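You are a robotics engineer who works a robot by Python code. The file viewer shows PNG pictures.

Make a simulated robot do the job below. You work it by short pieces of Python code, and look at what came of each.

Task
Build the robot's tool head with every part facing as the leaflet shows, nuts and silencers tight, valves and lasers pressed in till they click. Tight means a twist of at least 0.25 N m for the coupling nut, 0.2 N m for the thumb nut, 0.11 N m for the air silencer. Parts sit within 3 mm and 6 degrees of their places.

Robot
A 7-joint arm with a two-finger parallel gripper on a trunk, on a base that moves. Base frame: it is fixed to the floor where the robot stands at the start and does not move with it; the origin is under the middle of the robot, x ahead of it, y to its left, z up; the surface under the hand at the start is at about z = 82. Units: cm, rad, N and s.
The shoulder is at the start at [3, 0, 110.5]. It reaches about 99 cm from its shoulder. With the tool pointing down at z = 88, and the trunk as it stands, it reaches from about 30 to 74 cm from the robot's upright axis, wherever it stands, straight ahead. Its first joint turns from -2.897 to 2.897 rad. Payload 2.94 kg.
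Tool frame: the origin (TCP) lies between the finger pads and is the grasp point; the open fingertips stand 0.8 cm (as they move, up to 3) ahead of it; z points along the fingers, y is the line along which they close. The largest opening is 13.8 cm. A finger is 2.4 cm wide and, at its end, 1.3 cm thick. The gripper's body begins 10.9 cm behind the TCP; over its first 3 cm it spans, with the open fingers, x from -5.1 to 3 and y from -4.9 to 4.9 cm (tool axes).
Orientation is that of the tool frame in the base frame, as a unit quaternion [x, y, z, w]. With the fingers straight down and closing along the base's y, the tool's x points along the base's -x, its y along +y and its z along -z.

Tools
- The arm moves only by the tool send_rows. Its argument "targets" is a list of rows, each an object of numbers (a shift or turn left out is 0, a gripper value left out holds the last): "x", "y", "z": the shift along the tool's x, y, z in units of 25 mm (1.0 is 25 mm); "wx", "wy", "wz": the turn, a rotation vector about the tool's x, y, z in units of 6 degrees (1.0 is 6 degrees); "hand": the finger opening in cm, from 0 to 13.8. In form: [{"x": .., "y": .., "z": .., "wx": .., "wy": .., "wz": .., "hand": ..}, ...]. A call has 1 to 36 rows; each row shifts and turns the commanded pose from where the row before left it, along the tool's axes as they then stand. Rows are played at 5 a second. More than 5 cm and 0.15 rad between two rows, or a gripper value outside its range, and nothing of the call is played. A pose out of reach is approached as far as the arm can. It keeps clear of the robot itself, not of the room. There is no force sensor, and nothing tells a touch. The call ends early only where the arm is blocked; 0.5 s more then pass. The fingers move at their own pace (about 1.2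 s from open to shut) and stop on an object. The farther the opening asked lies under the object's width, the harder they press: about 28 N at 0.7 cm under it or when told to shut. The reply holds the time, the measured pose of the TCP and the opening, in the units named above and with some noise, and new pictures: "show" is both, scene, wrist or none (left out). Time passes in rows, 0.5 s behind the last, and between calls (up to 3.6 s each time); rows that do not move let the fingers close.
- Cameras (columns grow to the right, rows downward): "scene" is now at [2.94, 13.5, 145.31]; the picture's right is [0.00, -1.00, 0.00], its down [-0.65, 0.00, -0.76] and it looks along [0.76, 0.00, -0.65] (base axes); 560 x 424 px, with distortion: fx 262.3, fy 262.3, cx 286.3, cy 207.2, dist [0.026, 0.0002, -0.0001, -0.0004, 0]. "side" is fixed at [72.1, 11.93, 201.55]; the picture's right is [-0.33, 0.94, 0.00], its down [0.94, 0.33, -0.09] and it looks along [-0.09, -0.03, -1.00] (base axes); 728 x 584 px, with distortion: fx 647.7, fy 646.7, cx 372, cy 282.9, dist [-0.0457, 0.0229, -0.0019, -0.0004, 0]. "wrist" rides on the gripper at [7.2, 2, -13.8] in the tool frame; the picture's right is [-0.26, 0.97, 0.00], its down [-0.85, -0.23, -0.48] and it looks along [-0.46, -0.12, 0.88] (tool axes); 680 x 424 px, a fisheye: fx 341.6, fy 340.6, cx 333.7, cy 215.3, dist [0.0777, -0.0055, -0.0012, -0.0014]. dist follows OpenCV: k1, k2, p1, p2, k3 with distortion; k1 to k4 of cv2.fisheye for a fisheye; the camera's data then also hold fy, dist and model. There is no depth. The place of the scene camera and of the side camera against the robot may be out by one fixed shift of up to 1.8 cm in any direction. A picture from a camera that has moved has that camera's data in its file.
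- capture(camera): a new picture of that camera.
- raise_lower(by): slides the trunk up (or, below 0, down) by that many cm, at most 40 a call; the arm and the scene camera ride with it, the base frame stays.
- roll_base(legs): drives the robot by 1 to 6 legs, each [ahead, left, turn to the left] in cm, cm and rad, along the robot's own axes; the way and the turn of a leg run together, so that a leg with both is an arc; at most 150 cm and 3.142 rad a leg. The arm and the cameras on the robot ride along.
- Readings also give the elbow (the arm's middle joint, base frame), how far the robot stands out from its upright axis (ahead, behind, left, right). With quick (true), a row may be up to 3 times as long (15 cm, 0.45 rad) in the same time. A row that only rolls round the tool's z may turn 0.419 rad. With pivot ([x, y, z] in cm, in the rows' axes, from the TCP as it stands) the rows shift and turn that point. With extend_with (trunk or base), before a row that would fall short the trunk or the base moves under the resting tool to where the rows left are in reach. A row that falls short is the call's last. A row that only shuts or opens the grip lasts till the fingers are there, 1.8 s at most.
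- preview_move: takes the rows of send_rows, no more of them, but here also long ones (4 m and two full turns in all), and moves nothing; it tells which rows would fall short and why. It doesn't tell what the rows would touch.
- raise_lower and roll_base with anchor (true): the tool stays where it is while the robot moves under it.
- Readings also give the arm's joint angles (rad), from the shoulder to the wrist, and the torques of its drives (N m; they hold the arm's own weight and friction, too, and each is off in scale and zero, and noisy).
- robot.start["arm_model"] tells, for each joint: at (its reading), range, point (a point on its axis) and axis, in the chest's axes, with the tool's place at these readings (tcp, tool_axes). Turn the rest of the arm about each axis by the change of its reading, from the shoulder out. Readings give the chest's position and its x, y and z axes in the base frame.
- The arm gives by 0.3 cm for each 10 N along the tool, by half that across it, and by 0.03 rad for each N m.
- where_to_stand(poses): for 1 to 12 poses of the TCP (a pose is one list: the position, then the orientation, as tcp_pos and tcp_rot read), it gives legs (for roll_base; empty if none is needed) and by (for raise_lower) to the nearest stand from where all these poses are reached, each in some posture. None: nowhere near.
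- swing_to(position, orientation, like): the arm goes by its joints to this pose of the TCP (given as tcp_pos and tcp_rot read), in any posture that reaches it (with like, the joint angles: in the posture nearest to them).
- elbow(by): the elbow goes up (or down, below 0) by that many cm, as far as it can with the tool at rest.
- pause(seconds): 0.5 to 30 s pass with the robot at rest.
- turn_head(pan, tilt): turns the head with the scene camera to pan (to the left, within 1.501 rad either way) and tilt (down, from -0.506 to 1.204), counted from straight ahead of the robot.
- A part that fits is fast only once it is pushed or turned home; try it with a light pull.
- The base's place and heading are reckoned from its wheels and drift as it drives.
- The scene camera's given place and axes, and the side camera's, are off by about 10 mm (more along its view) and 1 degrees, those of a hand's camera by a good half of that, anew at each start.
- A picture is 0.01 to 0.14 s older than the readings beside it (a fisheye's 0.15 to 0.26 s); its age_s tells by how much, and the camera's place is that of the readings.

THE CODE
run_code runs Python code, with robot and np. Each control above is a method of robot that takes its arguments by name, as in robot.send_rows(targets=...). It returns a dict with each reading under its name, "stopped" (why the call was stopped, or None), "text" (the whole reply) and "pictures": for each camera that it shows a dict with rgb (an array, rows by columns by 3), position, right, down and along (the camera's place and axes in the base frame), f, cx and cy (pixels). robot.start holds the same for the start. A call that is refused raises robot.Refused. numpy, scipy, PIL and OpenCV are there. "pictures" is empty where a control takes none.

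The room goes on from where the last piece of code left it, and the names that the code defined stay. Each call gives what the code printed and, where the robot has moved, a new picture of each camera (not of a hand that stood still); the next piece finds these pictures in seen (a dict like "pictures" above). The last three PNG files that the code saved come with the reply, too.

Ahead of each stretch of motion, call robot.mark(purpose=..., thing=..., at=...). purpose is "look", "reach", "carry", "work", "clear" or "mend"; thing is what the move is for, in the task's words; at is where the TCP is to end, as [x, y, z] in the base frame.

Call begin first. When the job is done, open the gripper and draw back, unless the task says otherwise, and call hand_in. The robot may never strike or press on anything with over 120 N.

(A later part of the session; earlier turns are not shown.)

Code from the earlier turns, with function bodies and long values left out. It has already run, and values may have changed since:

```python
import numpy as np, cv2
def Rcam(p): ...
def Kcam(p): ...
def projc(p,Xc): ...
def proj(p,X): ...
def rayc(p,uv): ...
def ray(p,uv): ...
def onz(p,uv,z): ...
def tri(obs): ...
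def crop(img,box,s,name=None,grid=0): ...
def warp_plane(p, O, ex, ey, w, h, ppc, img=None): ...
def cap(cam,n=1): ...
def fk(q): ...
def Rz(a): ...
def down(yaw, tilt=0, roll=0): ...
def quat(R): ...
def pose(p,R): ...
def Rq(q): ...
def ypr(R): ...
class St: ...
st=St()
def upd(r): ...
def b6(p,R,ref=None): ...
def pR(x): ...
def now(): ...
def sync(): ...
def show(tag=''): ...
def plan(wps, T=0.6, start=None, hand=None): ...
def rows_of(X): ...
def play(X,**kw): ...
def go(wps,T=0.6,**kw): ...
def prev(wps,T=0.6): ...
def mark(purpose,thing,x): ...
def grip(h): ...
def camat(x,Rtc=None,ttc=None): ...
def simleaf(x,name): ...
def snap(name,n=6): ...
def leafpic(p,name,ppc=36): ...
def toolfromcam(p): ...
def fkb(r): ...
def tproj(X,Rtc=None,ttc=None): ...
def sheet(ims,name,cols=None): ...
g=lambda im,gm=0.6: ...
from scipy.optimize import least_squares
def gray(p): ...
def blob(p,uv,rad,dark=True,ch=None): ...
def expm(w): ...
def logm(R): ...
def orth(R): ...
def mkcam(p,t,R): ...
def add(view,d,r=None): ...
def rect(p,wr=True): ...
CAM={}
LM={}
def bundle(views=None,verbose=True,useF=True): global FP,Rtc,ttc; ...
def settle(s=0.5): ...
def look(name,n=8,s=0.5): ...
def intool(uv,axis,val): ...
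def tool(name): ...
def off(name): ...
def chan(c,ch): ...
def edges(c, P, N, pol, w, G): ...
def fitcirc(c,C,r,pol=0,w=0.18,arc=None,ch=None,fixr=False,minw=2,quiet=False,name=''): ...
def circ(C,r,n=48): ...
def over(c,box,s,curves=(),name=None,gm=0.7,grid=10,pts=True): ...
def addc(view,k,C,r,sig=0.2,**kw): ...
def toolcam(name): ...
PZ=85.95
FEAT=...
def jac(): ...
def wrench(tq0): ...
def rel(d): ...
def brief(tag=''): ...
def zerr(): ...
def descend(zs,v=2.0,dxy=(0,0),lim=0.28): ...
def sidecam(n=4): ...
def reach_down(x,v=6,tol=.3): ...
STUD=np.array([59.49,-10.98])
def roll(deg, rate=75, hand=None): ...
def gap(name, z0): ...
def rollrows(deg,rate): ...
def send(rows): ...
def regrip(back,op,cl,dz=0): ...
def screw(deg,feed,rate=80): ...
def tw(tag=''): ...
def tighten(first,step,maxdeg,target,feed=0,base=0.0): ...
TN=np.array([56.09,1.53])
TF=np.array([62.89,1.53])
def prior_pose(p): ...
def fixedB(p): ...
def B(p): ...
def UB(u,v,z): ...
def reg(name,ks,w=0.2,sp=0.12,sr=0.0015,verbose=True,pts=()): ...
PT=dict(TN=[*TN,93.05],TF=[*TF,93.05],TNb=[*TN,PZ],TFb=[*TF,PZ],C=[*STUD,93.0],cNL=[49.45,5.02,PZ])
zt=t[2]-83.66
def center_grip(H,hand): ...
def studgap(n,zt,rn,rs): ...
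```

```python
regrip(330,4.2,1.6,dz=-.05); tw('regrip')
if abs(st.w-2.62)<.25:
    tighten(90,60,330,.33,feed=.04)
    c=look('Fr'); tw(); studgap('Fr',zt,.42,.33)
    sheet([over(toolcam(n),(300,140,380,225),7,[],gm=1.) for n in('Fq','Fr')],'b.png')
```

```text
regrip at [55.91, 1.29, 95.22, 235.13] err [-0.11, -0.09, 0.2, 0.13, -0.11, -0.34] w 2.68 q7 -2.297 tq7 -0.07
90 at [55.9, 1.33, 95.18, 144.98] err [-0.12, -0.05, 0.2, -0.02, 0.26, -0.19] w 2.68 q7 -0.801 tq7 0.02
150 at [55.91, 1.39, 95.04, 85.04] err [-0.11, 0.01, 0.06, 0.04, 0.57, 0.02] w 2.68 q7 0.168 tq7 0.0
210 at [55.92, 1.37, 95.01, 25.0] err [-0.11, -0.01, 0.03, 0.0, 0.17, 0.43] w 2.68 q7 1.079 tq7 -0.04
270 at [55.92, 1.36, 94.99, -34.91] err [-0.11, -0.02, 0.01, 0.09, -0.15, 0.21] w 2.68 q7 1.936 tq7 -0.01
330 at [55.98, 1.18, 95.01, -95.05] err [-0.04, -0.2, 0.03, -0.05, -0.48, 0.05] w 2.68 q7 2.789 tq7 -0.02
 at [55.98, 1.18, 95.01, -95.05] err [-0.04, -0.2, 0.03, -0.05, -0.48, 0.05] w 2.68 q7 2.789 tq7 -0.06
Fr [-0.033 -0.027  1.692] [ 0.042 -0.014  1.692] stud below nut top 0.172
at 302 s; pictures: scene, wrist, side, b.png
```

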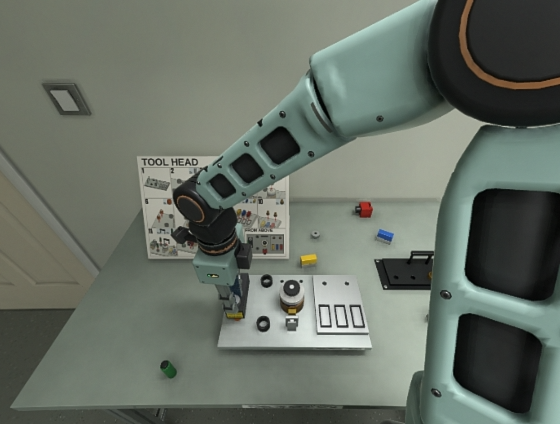

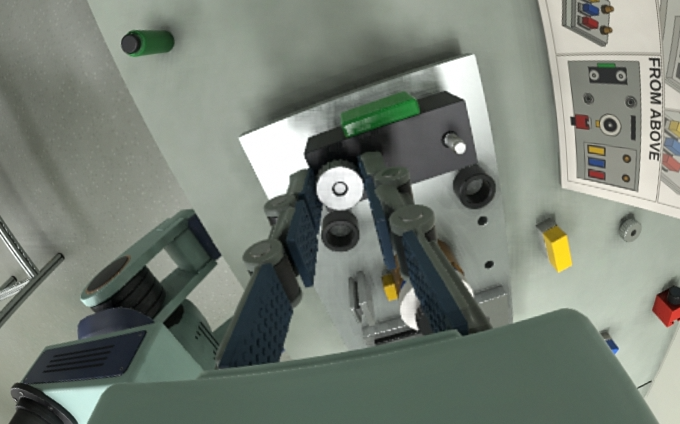

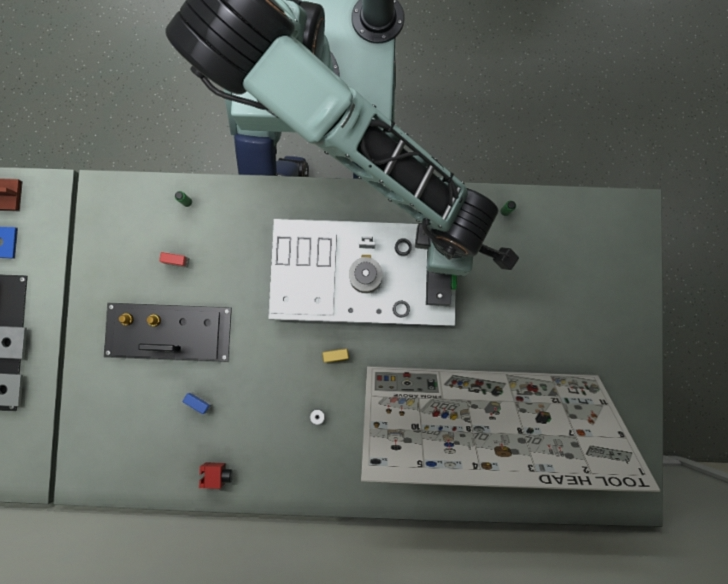

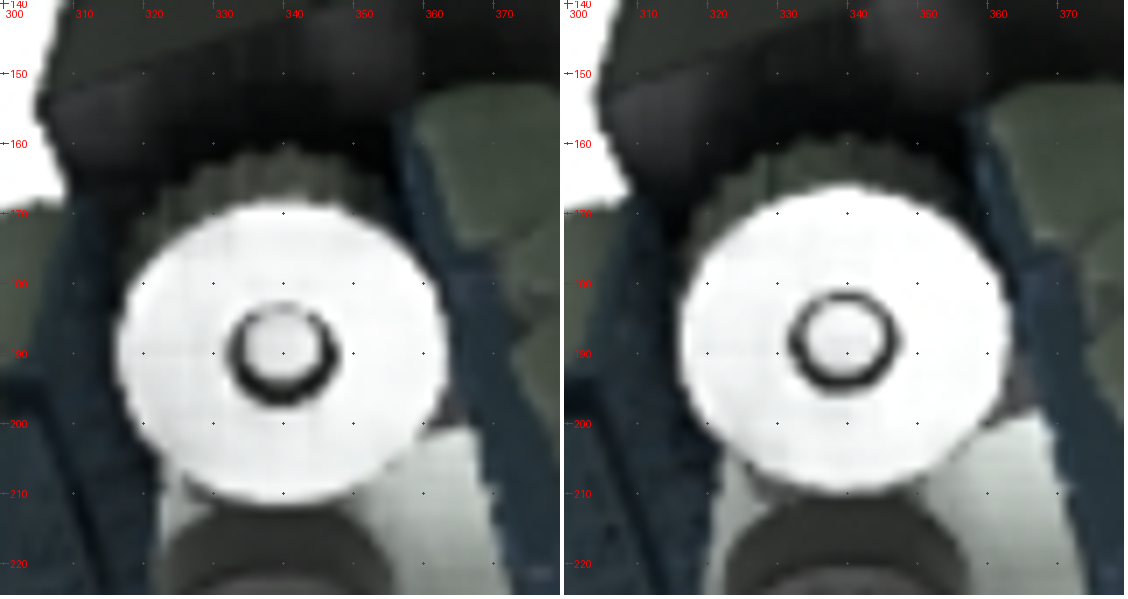

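```python
regrip(355,4.2,1.6,dz=-.06); tw('regrip')
if abs(st.w-2.62)<.25:
    tighten(130,76,358,.33,feed=.04)
    c=look('Fs'); tw(); studgap('Fs',zt,.42,.33)
    sheet([over(toolcam(n),(300,140,380,225),7,[],gm=1.) for n in('Fr','Fs')],'b.png')
```

```text
regrip at [55.82, 1.27, 94.84, 260.08] err [-0.2, -0.11, -0.08, 0.08, -0.25, -0.07] w 2.64 q7 -2.724 tq7 0.01
130 at [56.03, 1.25, 94.76, 130.54] err [0.0, -0.13, -0.12, 0.54, 0.33, 0.1] w 2.49 q7 -0.578 tq7 0.32
168.0 at [56.02, 1.16, 94.78, 92.08] err [-0.0, -0.22, -0.1, 0.08, -0.16, 0.03] w 2.62 q7 0.038 tq7 0.01
244.0 at [56.03, 1.45, 94.82, 16.53] err [0.0, 0.08, -0.06, 0.53, -0.04, 0.25] w 2.66 q7 1.175 tq7 0.18
282.0 at [55.98, 1.45, 94.83, -21.08] err [-0.04, 0.07, -0.05, 0.92, -0.35, 0.22] w 2.64 q7 1.7 tq7 0.27
320.0 at [56.04, 1.19, 94.79, -59.5] err [0.01, -0.19, -0.09, 0.5, -0.07, -0.15] w 2.56 q7 2.25 tq7 0.34
 at [56.04, 1.19, 94.79, -59.61] err [0.01, -0.19, -0.09, 0.39, -0.0, 0.0] w 2.56 q7 2.251 tq7 0.23
Fs [ 0.091 -0.015  1.692] [ 0.163 -0.017  1.692] stud below nut top 0.165
at 316 s; pictures: scene, wrist, side, b.png
```

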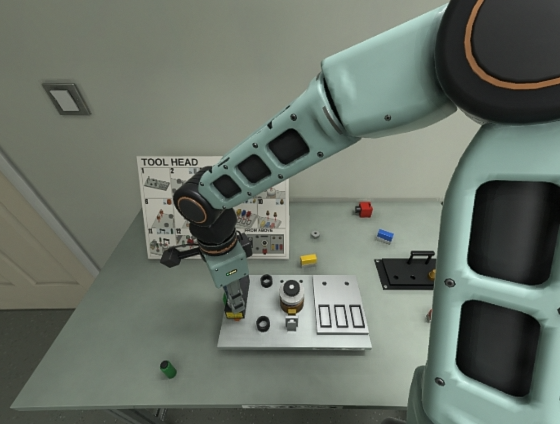

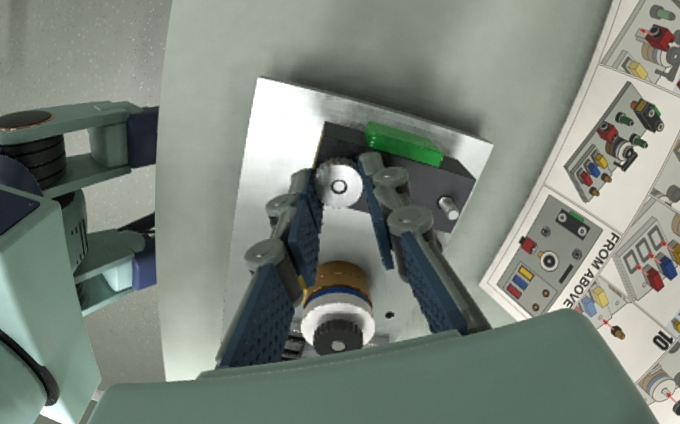

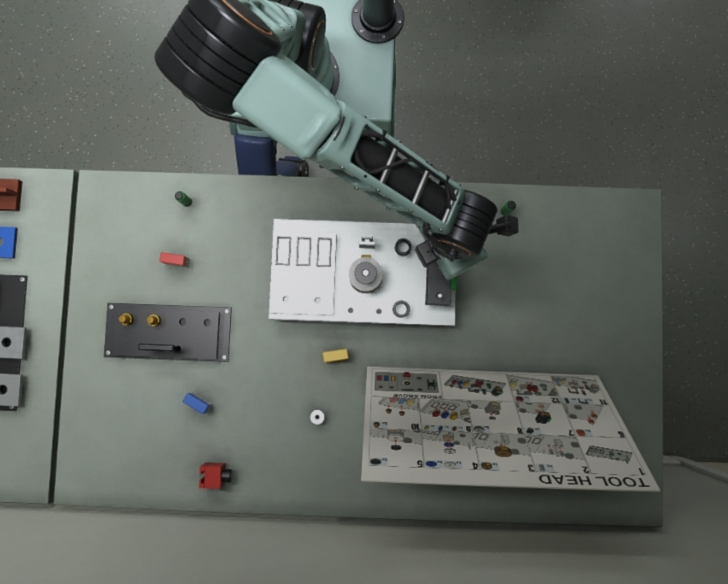

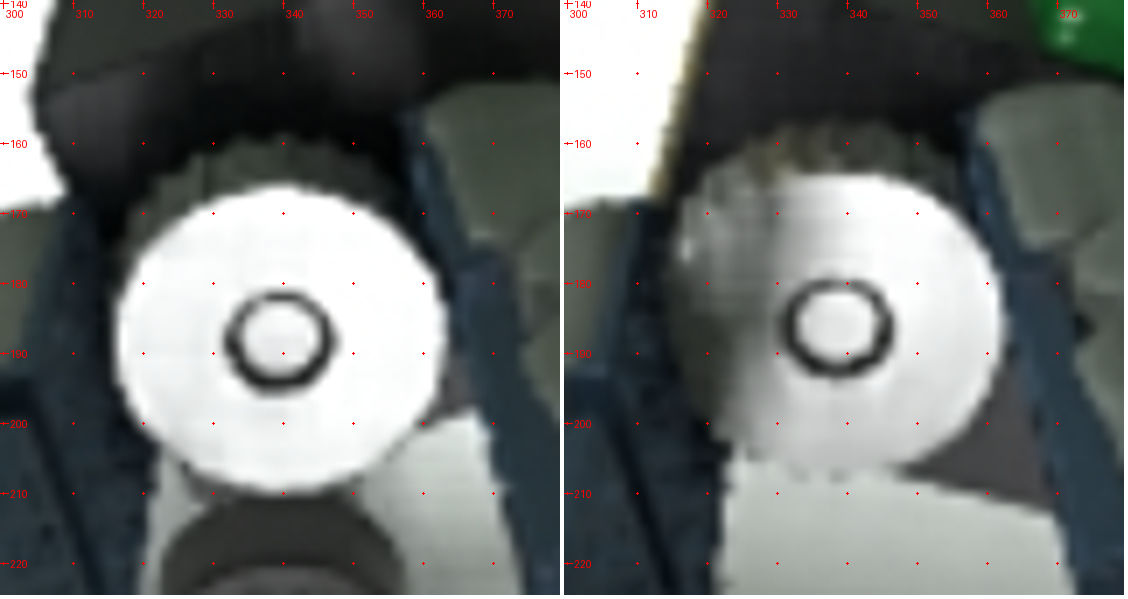

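```python
WMAX=0.68
def plan(wps,T=0.6,start=None,hand=None):
    x=np.r_[st.c if start is None else start, st.h if hand is None else hand]; dt=0.02; X=[x]
    for wp in wps:
        y=np.r_[wp[0],x[6] if len(wp)<3 or wp[2] is None else wp[2]]; v=wp[1]
        d=np.linalg.norm(y[:3]-x[:3]); a=np.radians(np.linalg.norm(y[3:6]-x[3:6]))
        n=max(1,int(np.ceil(max(d/v,a/WMAX,abs(y[6]-x[6])/11)/dt)))
        X+= [x+(y-x)*(i+1)/n for i in range(n)]; x=y
    X=np.array(X); k=max(1,int(round(T/dt)))
    Xp=np.r_[np.repeat(X[:1],k-1,0),X,np.repeat(X[-1:],k-1,0)]
    Xs=np.stack([np.convolve(Xp[:,j],np.ones(k)/k,'valid') for j in range(7)],1)
    N=max(1,int(np.ceil((len(Xs)-1)*dt/0.2-1e-6))); t=np.linspace(0,len(Xs)-1,N+1)
    return np.stack([np.interp(t,np.arange(len(Xs)),Xs[:,j]) for j in range(7)],1)
mark('clear','thumb nut',[56,1.4,98])
x=st.c.copy(); b=LM['nut2']+[0,-.05,0]
go([(rel([0,0,.1,.5]),1.5,4.4),(np.r_[x[:2],98,x[3],0,0],10)],T=0.4)
wp=[([68,-20,98,-15,0,0],18,4.8),([b[0],b[1],91.5,-5,0,0],16)]
prev(wp)
mark('reach','thumb nut',[b[0],b[1],85.3])
go(wp); c=look('G1'); show()
C,r=fitcirc(c,[b[0]-.1,b[1]-.2,83.66],.42,pol=1,w=.38); print(off('G1').round(2))
over(c,(270,100,410,220),8,[circ(C,1.3),circ(C,.42)],'a.png')
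```

```text
16 rows: every row is in reach
 t 321.5 at [84.57, -18.84, 91.61, -4.9, -0.2, 0.25] err [-0.06, -0.14, 0.11, 0.1, -0.2, 0.25] w 4.81 stop None
   q [0.51, 1.03, 1.08, 1.41, -0.92, 1.25, 0.73] tq [0.47, -19.6, 6.42, -4.99, 0.17, -0.22, -0.07] chest z 110.43
circ  [ 84.657 -18.952  83.66 ] dia 0.853 n 72 mad 0.008
[ 0.05 -0.12  0.06  0.09 -0.21  0.27]
at 321 s; pictures: scene, wrist, side, a.png
```

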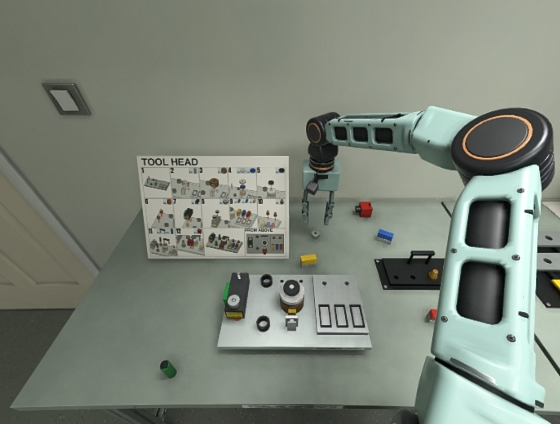

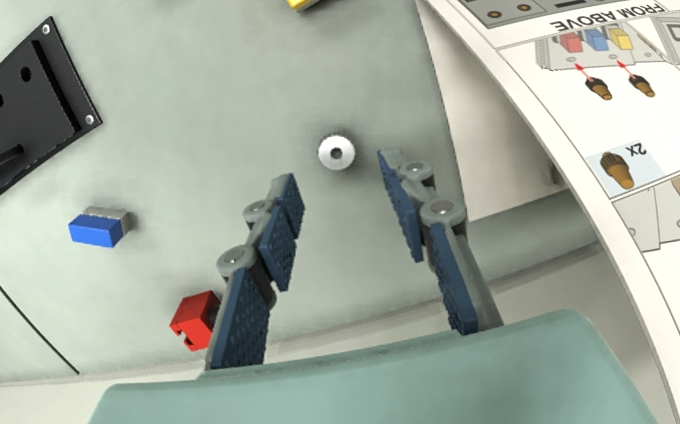

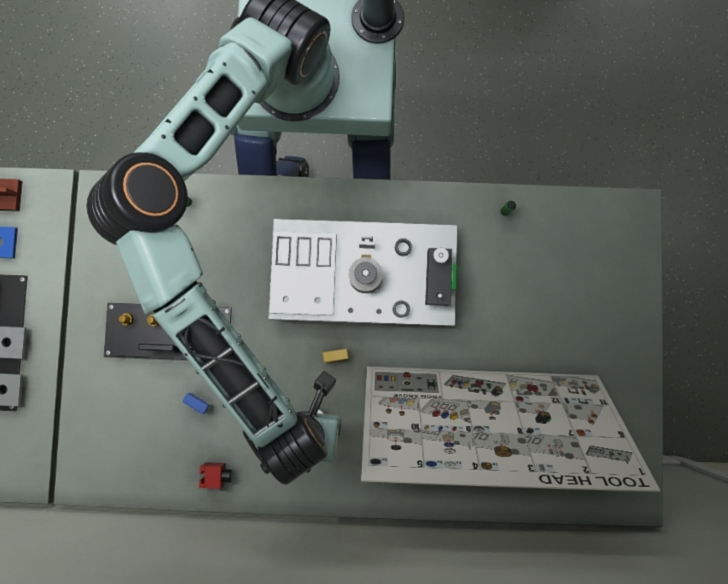

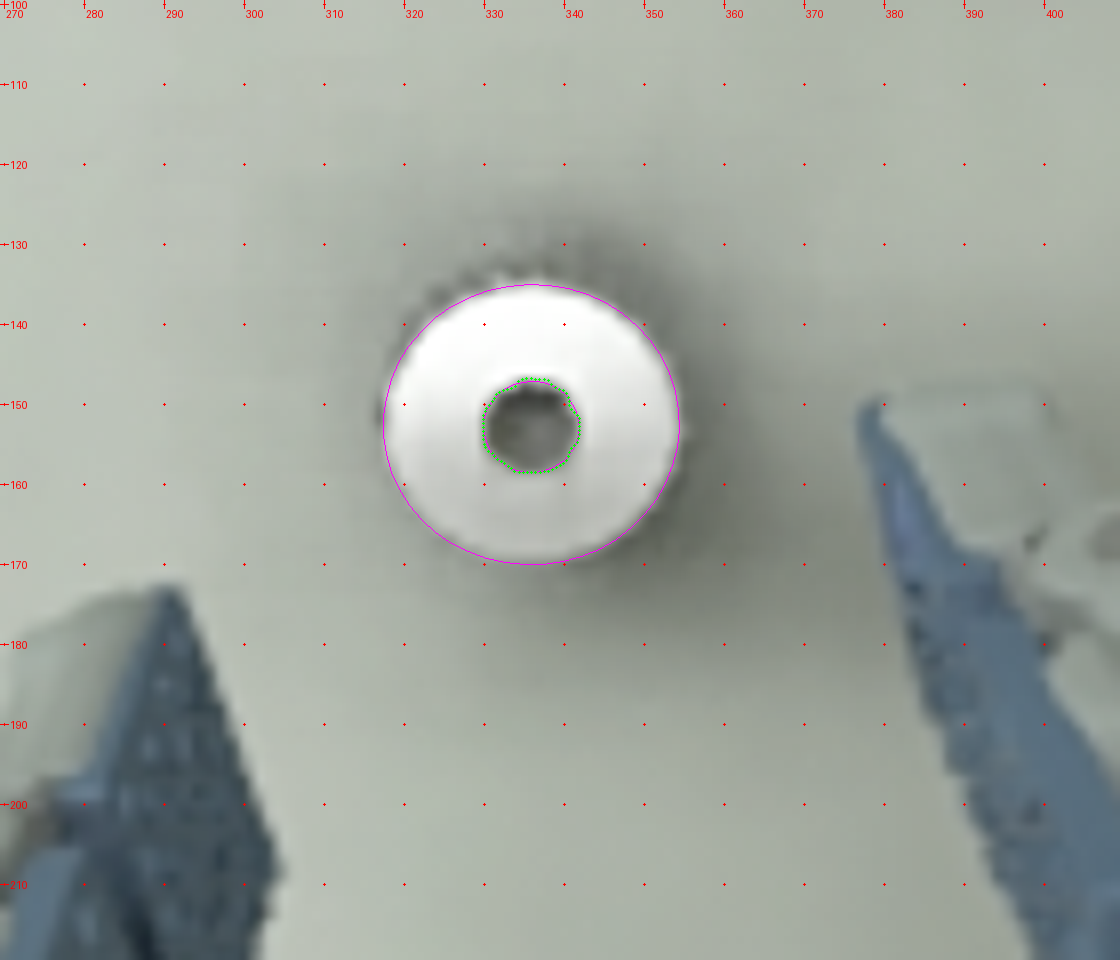

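```python
go([([C[0]-.04,C[1]+.1,85.3,-5,0,0],6)]); c=look('G2'); show()
t,R=tool('G2'); zt=t[2]-83.66; tc=toolcam('G2'); H,r=fitcirc(tc,[0,0,zt],.42,pol=1,w=.35)
ok=np.abs((now()-st.c)[:3]).max()<.3 and abs(st.w-4.8)<.15 and np.hypot(*H[:2])<.3 and abs(r-.42)<.05
if ok:
    if abs(H[0])>.08: center_grip(H*[.8,.8,1],1.6)
    else: grip(1.6)
    c=look('Gg',s=0); show('grip'); tc=toolcam('Gg'); H,r=fitcirc(tc,[0,0,zt],.42,pol=1,w=.25)
    ok=abs(st.w-2.62)<.2 and np.hypot(*H[:2])<.15
if ok:
    mark('carry','thumb nut',[62.9,1.5,95])
    WMAX=1.2; gx=TF+[-.06,-.14]
    wp=[(rel([0,0,6]),9),([75,-19,98,5,0,0],16),([66,-12,98.2,110,0,0],16),([*gx,98,264,0,0],16),([*gx,96.85,264,0,0],4)]
    prev(wp); go(wp,quick=True); WMAX=.68; c=look('Gh'); show()
    over(CAM['Gh'],(140,0,600,330),3.2,[circ(FEAT[k][0],FEAT[k][1]) for k in FEAT]+[circ([*TN,93.2],.42),circ([*TF,91.6],.47)],'a.png',grid=20)
```

```text
t 324.1 at [84.64, -18.89, 85.4, -4.9, -0.2, 0.25] err [0.02, -0.04, 0.1, 0.1, -0.2, 0.25] w 4.81 stop None
   q [0.49, 1.11, 1.02, 1.44, -0.98, 1.15, 0.77] tq [0.97, -19.96, 6.5, -4.6, 0.18, -0.23, -0.05] chest z 110.53
circ  [-0.064 -0.151  1.763] dia 0.865 n 72 mad 0.007
grip t 324.9 at [84.64, -18.89, 85.39, -4.9, -0.2, 0.25] err [0.02, -0.04, 0.09, 0.1, -0.2, 0.25] w 2.69 stop None
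   q [0.49, 1.11, 1.02, 1.44, -0.98, 1.16, 0.77] tq [0.81, -19.92, 6.77, -4.65, 0.11, -0.33, -0.07] chest z 110.53
circ  [-0.068 -0.016  1.763] dia 0.874 n 66 mad 0.008
31 rows: every row is in reach
 t 331.9 at [62.77, 1.35, 96.91, 263.82, -0.34, -0.13] err [-0.06, -0.04, 0.06, -0.18, -0.34, -0.13] w 2.69 stop None
   q [0.36, 1.35, 1.79, 1.93, -1.29, 1.68, -3.0] tq [0.49, -14.89, 8.36, -2.56, 0.09, -0.23, -0.04] chest z 110.53
at 332 s; pictures: scene, wrist, side, a.png
```

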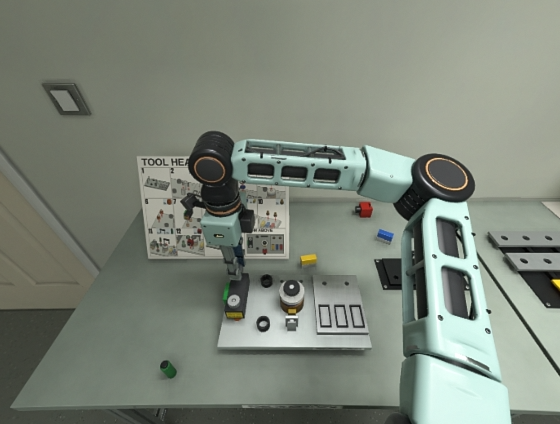

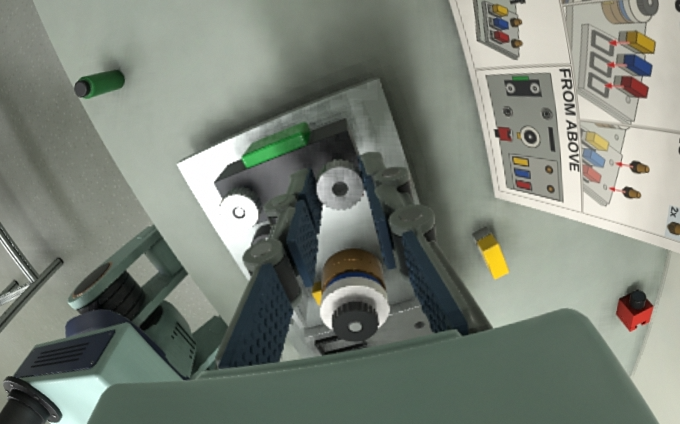

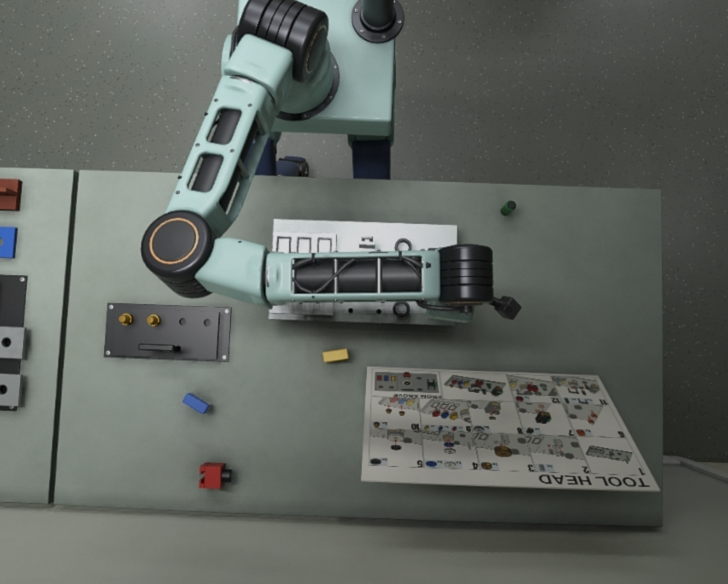

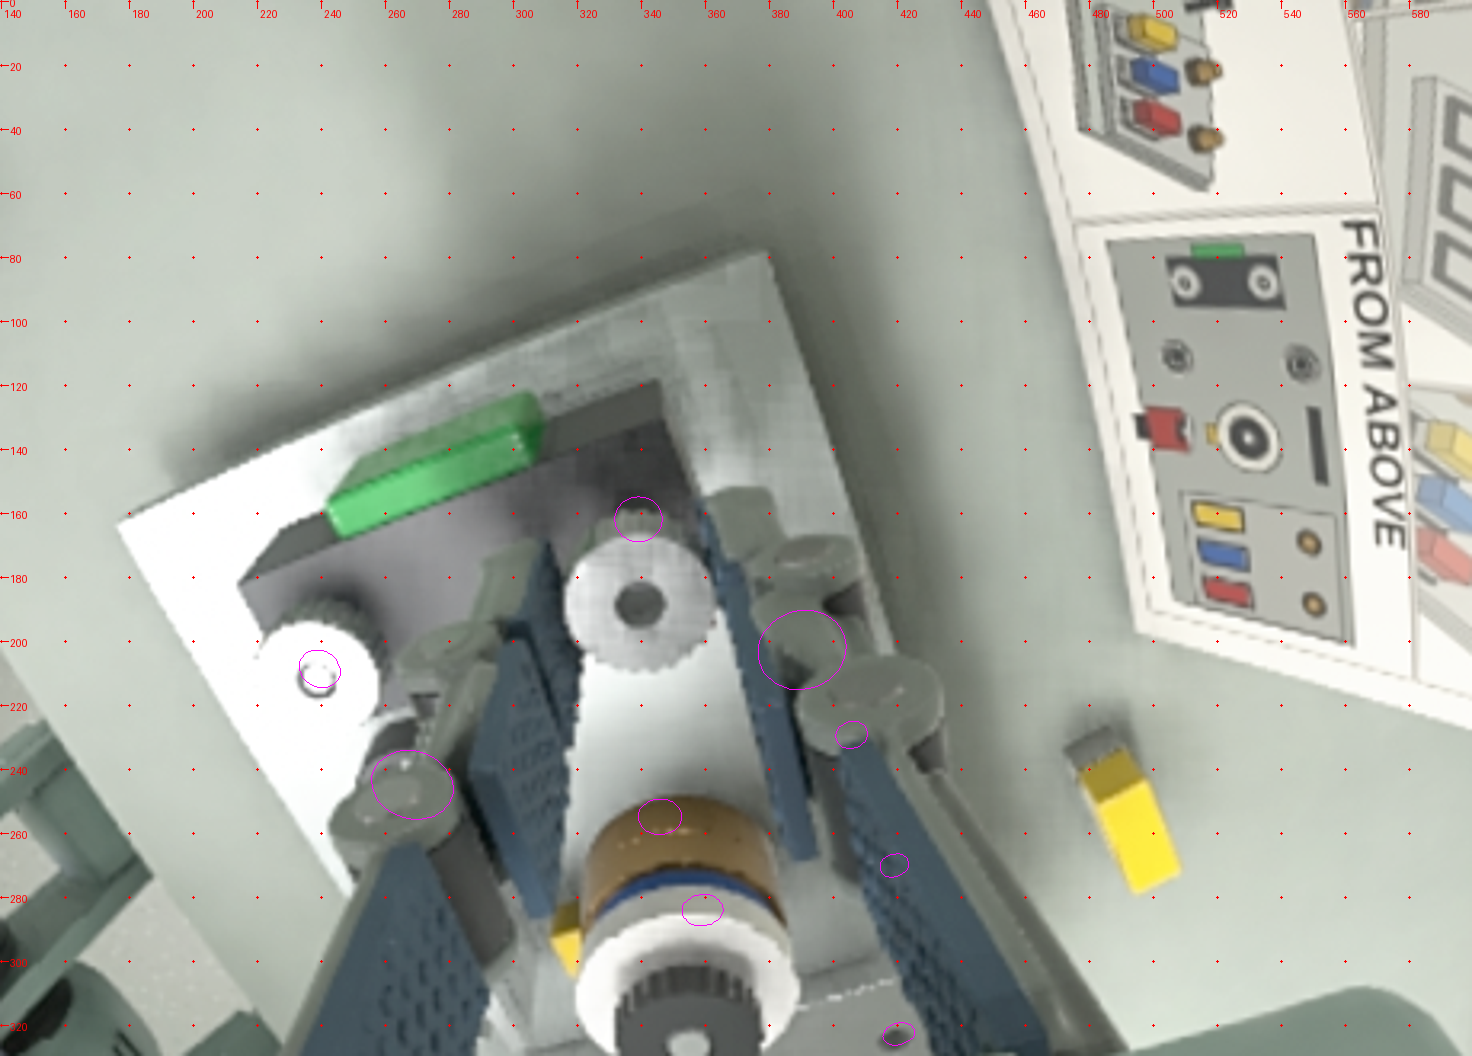

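```python
def fitline(c,P0,P1,N,pol=0,w=.25,n=30,ch=None):
    P=np.linspace(P0,P1,n); Nn=np.tile(np.array(N,float),(n,1)); d,s=edges(c,P,Nn,pol,w,chan(c,ch)); ok=s>max(2,.25*np.percentile(s,75))
    tt=np.linspace(0,1,n)[ok]; q=least_squares(lambda x:x[0]+(x[1]-x[0])*tt-d[ok],[0,0],loss='cauchy',f_scale=.02)
    c.setdefault('ov',[]).append(('pts',(P+d[:,None]*Nn)[ok])); return q.x
FEAT['Ct']=([*STUD,93.0],.53,-1); PT['cFL']=[67.47,5.03,PZ]
t,R=reg('Gh',['Ct','sL'],w=.14,pts=[(PT['TN'],(238.6,211.8)),(PT['cNL'],(175.7,163.3)),(PT['cFL'],(379,77.5)),(PT['C'],(354.8,326.3))])
c=CAM['Gh']; print(fitline(c,[50.5,5.02,PZ],[66.5,5.02,PZ],[0,1,0],-1),fitline(c,[49.45,4,PZ],[49.45,-3,PZ],[-1,0,0],-1))
reg('Fs',[],pts=[(PT['cNL'],(257,77)),(PT['TF'],(450,210)),(PT['TN'],(338.4,185.9))],verbose=False); c=CAM['Fs']; print(fitline(c,[50.5,5.02,PZ],[66.5,5.02,PZ],[0,1,0],-1))
bore=t+R@np.r_[H[:2],3.42]; d=TF-bore[:2]; print('bore',bore,d)
sheet([over(CAM['Gh'],(220,190,260,230),10,[circ([*TN,93.05],.33)],gm=1.5),over(CAM['Gh'],(335,305,375,345),10,[circ([*STUD,93.0],.53)],gm=1),over(CAM['Gh'],(160,145,200,185),10,[[PT['cNL']]],gm=1),over(CAM['Gh'],(360,60,400,100),10,[[PT['cFL']]],gm=1)],'a.png')
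```

```text
reg Gh d [-0.02  0.01 -0.09] [-0.07  0.07  0.06] res [[-0.0, -0.2], [0.1, 0.2], [0.4, -0.9], [-0.5, 0.4], [-0.7, 0.4], [0.2, 0.1]] dr [-0.02 -0.01]
   tool [62.939  1.529 96.857] [-95.89  -0.25  -0.16] off [   0.11    0.14    0.01 -359.89   -0.25   -0.16]
[-0.00130536 -0.00853799] [-0.00581267 -0.01929562]
[0.02624765 0.02938132]
bore [62.9087849   1.47855971 93.43712534] [-0.0187849   0.05144029]
at 332 s; pictures: a.png
```

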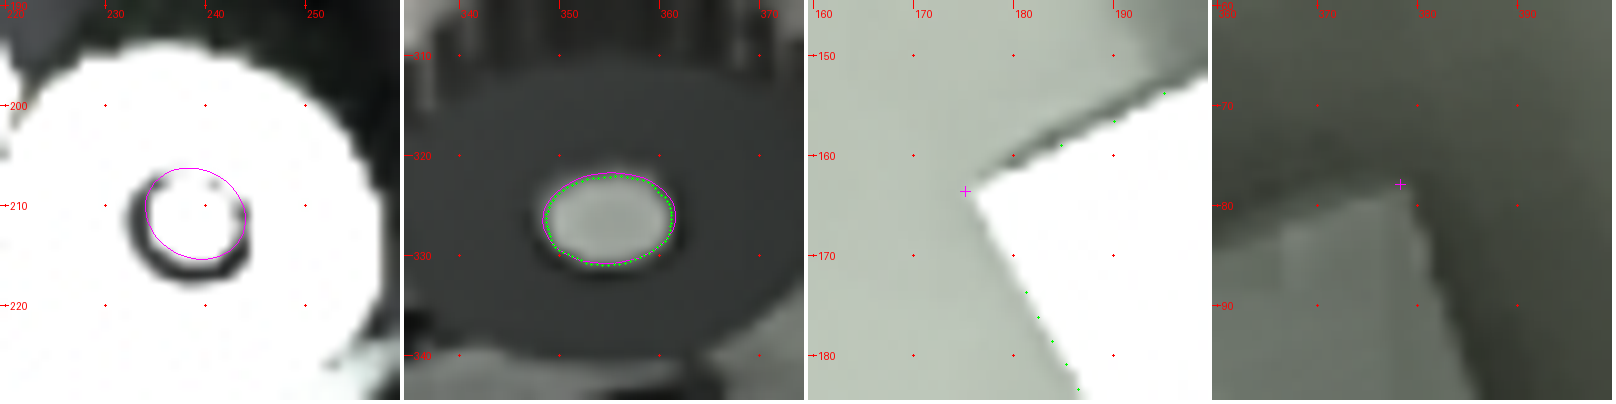

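```python
TQ0=st.tq.copy()
descend([95.85,95.2],dxy=d,lim=.35,v=1.5)
c=look('Gl',s=0); studgap('Gl',zt,.42,.33)
mark('work','thumb nut',[62.9,1.5,95])
tighten(368,110,368,.27)
TQ0=st.tq.copy(); z0=now()[2]
go([(rel([0,0,z0-st.c[2]+.22]),1.5)],T=.2); brief('pull')
c=look('Gm',s=0); studgap('Gm',zt,.42,.33)
sheet([over(toolcam(n),(300,140,380,225),7,[],gm=1.) for n in('Gl','Gm')],'b.png')
```

```text
z95.85 at [62.6, 1.2, 95.75, 263.82] err [-0.21, -0.24, -0.1, -0.18, -0.34, -0.13] w 2.69 F [0.1, 0.4, 0.7, -0.1, -0.0, -0.1] tq7 -0.1 
z95.2 at [62.7, 1.24, 95.32, 263.82] err [-0.12, -0.2, 0.12, -0.18, -0.32, 0.03] w 2.69 F [2.0, 1.7, 3.1, -0.5, 0.4, 0.0] tq7 0.01 
Gl [-0.088 -0.042  1.763] [0.241 0.037 1.763] stud below nut top 0.752
368 at [62.75, 1.46, 95.18, -103.81] err [-0.06, 0.02, -0.02, 0.19, -0.25, -0.07] w 2.64 q7 2.827 tq7 -0.1
pull at [62.76, 1.46, 95.18, -103.74] err [-0.05, 0.02, -0.22, 0.26, -0.25, -0.24] w 2.64 F [2.3, 2.3, -6.5, -0.3, 1.1, 0.2] tq7 -0.02 
Gm [-0.104 -0.037  1.763] [0.147 0.014 1.763] stud below nut top 0.575
at 340 s; pictures: scene, wrist, side, b.png
```

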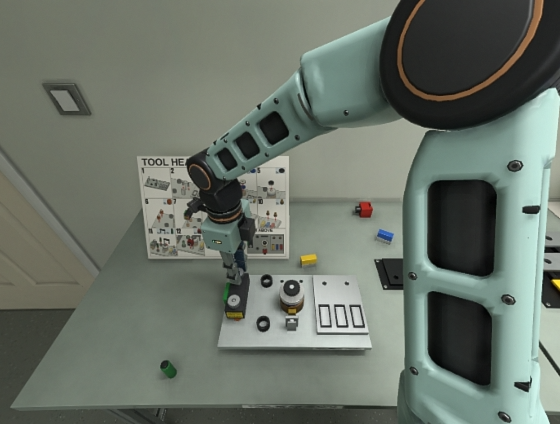

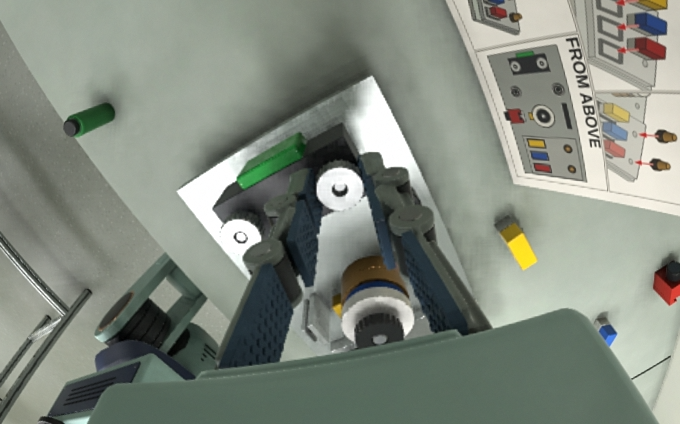

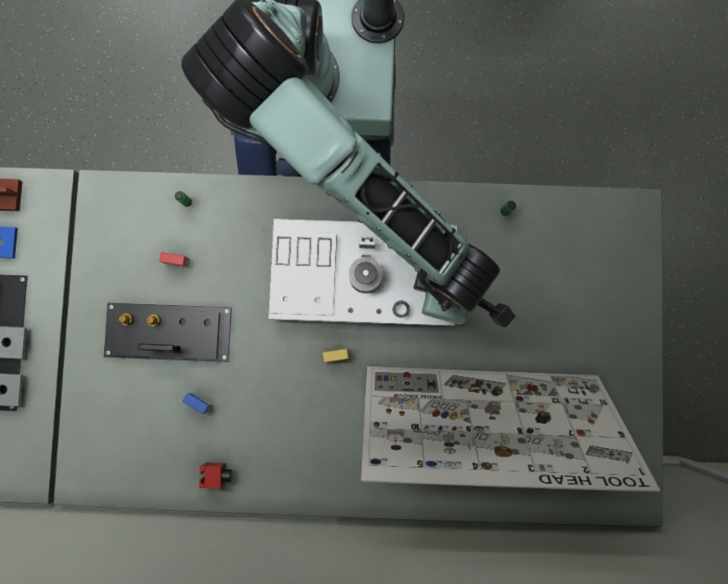

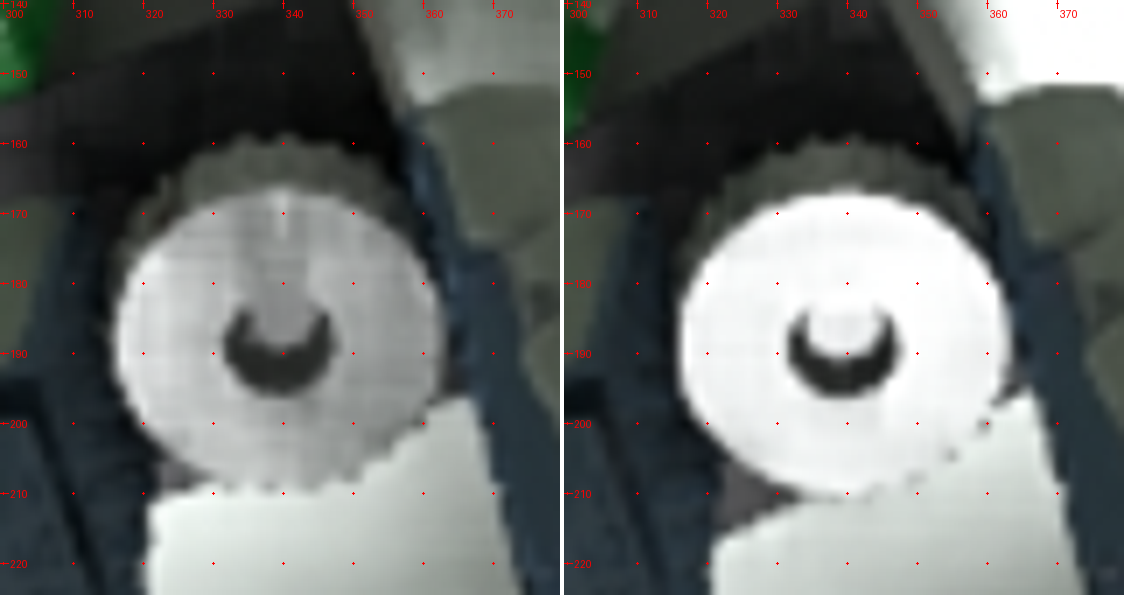

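```python
import inspect
mark('work','thumb nut',rel([0,0,-.22]))
regrip(364,4.2,1.6,dz=-.22); tw('regrip')
tighten(364,364,364,.27,feed=.08)
look('U2',s=0); studgap('U2',1.763,.42,.33)
regrip(364,4.2,1.6,dz=-.04); tw('regrip')
tighten(364,364,364,.27,feed=.08)
look('U3',s=0); studgap('U3',1.763,.42,.33)
```

```text
regrip at [62.77, 1.48, 95.13, 260.08] err [-0.04, 0.04, -0.05, 0.08, -0.11, -0.4] w 2.57 q7 -2.934 tq7 -0.04
364 at [62.68, 1.31, 95.08, -104.06] err [-0.13, -0.13, -0.02, -0.06, -0.32, 0.17] w 2.57 q7 2.806 tq7 -0.04
U2 [-0.149 -0.048  1.763] [0.046 0.006 1.763] stud below nut top 0.446
regrip at [62.76, 1.39, 95.16, 260.08] err [-0.05, -0.05, 0.1, 0.08, -0.09, -0.08] w 2.52 q7 -2.929 tq7 -0.03
364 at [62.71, 1.34, 94.96, -104.38] err [-0.1, -0.1, -0.02, -0.38, -0.24, 0.09] w 2.52 q7 2.819 tq7 -0.07
U3 [-0.113 -0.027  1.763] [-0.001 -0.022  1.763] stud below nut top 0.256
at 362 s; pictures: scene, wrist, side
```

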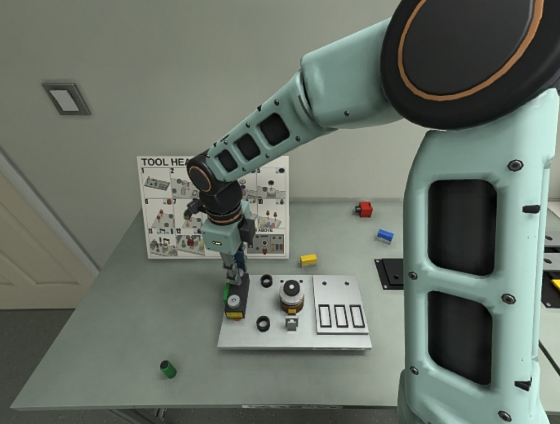

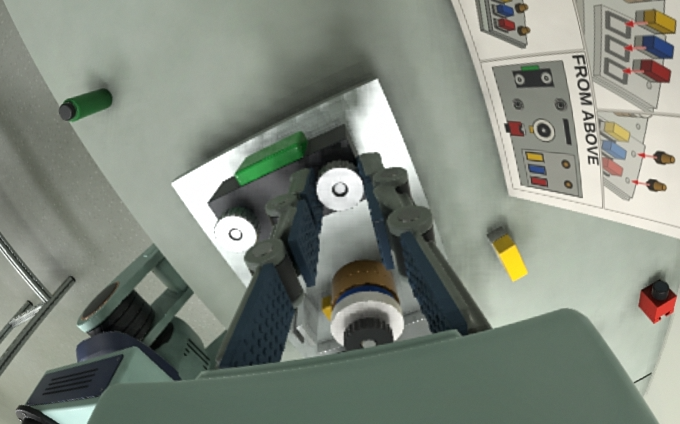

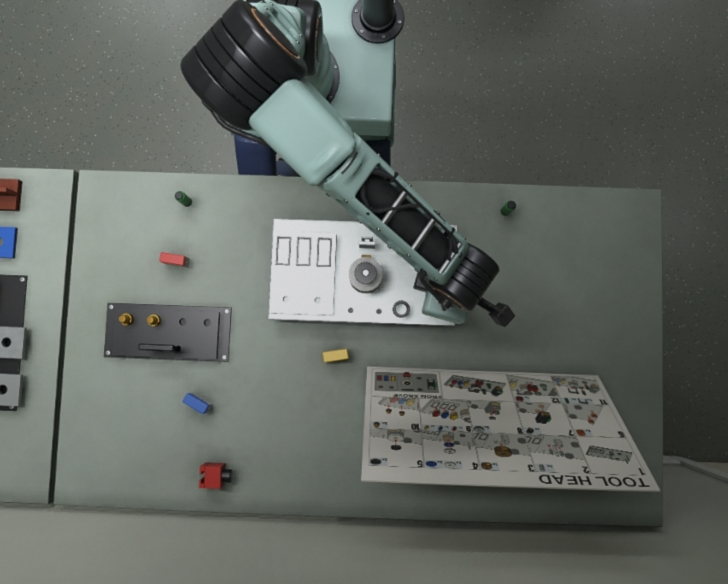

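```python
regrip(364,4.2,1.6,dz=-.0); tw('regrip')
tot=tighten(200,40,364,.27,feed=.05)
print(tot)
look('U4',s=0); studgap('U4',1.763,.42,.33)
```

```text
regrip at [62.71, 1.33, 94.99, 259.76] err [-0.1, -0.11, 0.01, -0.24, -0.15, 0.17] w 2.52 q7 -2.92 tq7 -0.14
200 at [62.82, 1.38, 95.01, 59.54] err [0.01, -0.06, 0.08, -0.46, 0.09, -0.07] w 2.52 q7 0.379 tq7 -0.07
240 at [62.84, 1.36, 94.99, 19.64] err [0.02, -0.09, 0.06, -0.36, 0.14, 0.07] w 2.52 q7 0.983 tq7 -0.02
280 at [62.84, 1.32, 94.98, -20.28] err [0.03, -0.12, 0.05, -0.28, 0.11, 0.23] w 2.52 q7 1.576 tq7 -0.04
320 at [62.74, 1.36, 94.82, -60.48] err [-0.07, -0.08, -0.11, -0.48, -0.3, 0.13] w 2.52 q7 2.162 tq7 0.01
360 at [62.71, 1.36, 94.81, -99.68] err [-0.1, -0.08, -0.12, 0.32, -0.24, 0.1] w 2.49 q7 2.749 tq7 0.28
360
U4 [-0.09  -0.034  1.763] [-0.012 -0.028  1.763] stud below nut top 0.177
at 376 s; pictures: scene, wrist, side
```

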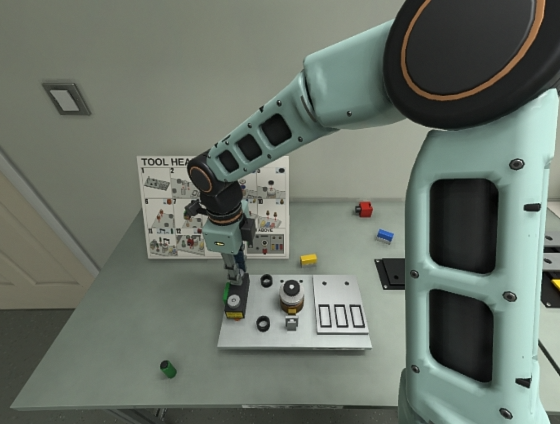

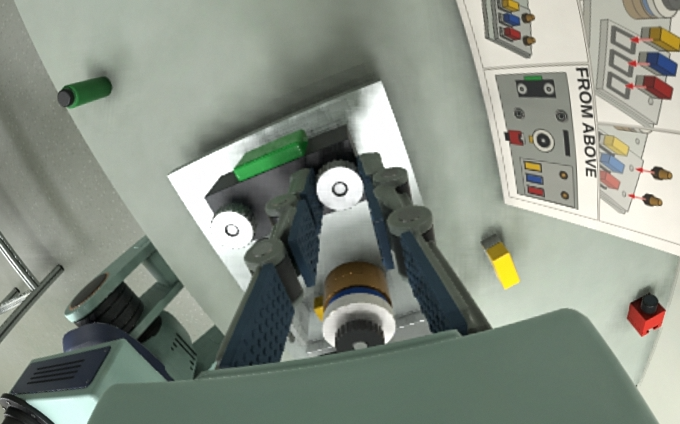

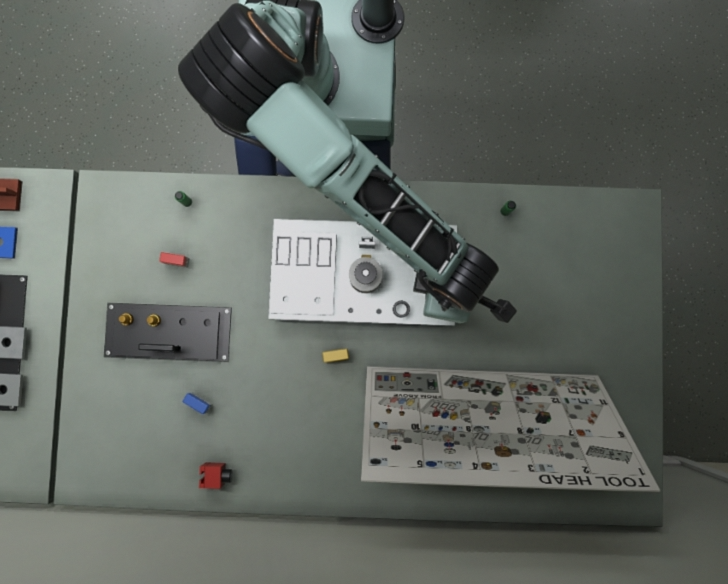

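```python
send([{'wz':4/6}]); tw('364')
T=[]
for i in range(4):
    r=robot.capture(camera='scene'); 
    try:
        upd(r); T.append(st.tq[6])
    except Exception as e: print(e, r.keys()); break
print(T)
import os
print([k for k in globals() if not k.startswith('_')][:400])
print(sorted(CAM.keys()))
print([f for f in os.listdir('.') if f.endswith('.png')][:200])
```

```text
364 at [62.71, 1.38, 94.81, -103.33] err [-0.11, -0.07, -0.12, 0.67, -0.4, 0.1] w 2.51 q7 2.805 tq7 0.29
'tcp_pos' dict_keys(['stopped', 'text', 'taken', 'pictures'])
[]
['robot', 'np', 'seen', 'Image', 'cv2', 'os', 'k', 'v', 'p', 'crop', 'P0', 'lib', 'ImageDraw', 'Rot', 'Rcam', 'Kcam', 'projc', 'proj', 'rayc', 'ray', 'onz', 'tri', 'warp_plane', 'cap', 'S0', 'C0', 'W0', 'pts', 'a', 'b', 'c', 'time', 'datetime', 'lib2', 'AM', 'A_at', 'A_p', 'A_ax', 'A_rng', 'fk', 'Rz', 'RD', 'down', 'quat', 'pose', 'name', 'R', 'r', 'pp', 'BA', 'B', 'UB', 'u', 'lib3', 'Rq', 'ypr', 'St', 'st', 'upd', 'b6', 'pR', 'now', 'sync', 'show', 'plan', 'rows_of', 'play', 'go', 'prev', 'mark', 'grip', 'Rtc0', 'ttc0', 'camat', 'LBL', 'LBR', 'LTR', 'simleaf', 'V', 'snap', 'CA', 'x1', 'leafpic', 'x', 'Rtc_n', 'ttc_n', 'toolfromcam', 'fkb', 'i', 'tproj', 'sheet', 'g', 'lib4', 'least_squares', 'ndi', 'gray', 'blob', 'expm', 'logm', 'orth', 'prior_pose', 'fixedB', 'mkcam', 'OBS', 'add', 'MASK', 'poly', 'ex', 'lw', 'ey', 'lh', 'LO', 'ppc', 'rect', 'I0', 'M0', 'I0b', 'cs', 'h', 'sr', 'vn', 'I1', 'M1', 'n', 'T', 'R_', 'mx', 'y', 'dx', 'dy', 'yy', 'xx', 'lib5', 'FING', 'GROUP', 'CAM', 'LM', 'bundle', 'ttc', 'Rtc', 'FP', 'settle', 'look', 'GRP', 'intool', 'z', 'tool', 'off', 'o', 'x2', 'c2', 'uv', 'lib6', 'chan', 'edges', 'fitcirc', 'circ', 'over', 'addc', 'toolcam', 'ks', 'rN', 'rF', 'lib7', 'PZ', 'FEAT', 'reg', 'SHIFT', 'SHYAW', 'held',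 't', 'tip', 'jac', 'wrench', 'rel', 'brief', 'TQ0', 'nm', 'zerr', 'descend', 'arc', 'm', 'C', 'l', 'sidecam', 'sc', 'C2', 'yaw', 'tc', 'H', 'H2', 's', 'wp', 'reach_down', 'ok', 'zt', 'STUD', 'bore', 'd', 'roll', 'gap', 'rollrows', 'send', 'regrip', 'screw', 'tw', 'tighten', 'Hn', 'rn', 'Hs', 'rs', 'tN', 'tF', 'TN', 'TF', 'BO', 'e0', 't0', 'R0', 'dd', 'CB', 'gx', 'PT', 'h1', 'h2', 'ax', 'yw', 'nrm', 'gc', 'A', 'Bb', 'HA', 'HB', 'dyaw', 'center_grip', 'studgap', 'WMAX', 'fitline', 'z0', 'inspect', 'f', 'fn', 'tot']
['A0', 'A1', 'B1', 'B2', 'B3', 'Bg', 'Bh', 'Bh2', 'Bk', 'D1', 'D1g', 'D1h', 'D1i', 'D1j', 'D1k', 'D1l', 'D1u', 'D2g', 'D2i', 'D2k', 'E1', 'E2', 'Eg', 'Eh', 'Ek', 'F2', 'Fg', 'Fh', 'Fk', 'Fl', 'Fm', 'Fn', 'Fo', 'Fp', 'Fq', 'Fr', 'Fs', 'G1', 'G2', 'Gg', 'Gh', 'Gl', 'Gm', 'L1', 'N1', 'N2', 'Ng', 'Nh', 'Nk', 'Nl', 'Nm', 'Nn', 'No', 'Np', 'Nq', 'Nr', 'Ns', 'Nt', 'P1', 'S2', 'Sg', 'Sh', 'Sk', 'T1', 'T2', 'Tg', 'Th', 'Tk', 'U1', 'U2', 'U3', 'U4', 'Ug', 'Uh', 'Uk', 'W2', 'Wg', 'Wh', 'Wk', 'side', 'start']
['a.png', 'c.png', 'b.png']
at 377 s; pictures: scene, wrist, side
```

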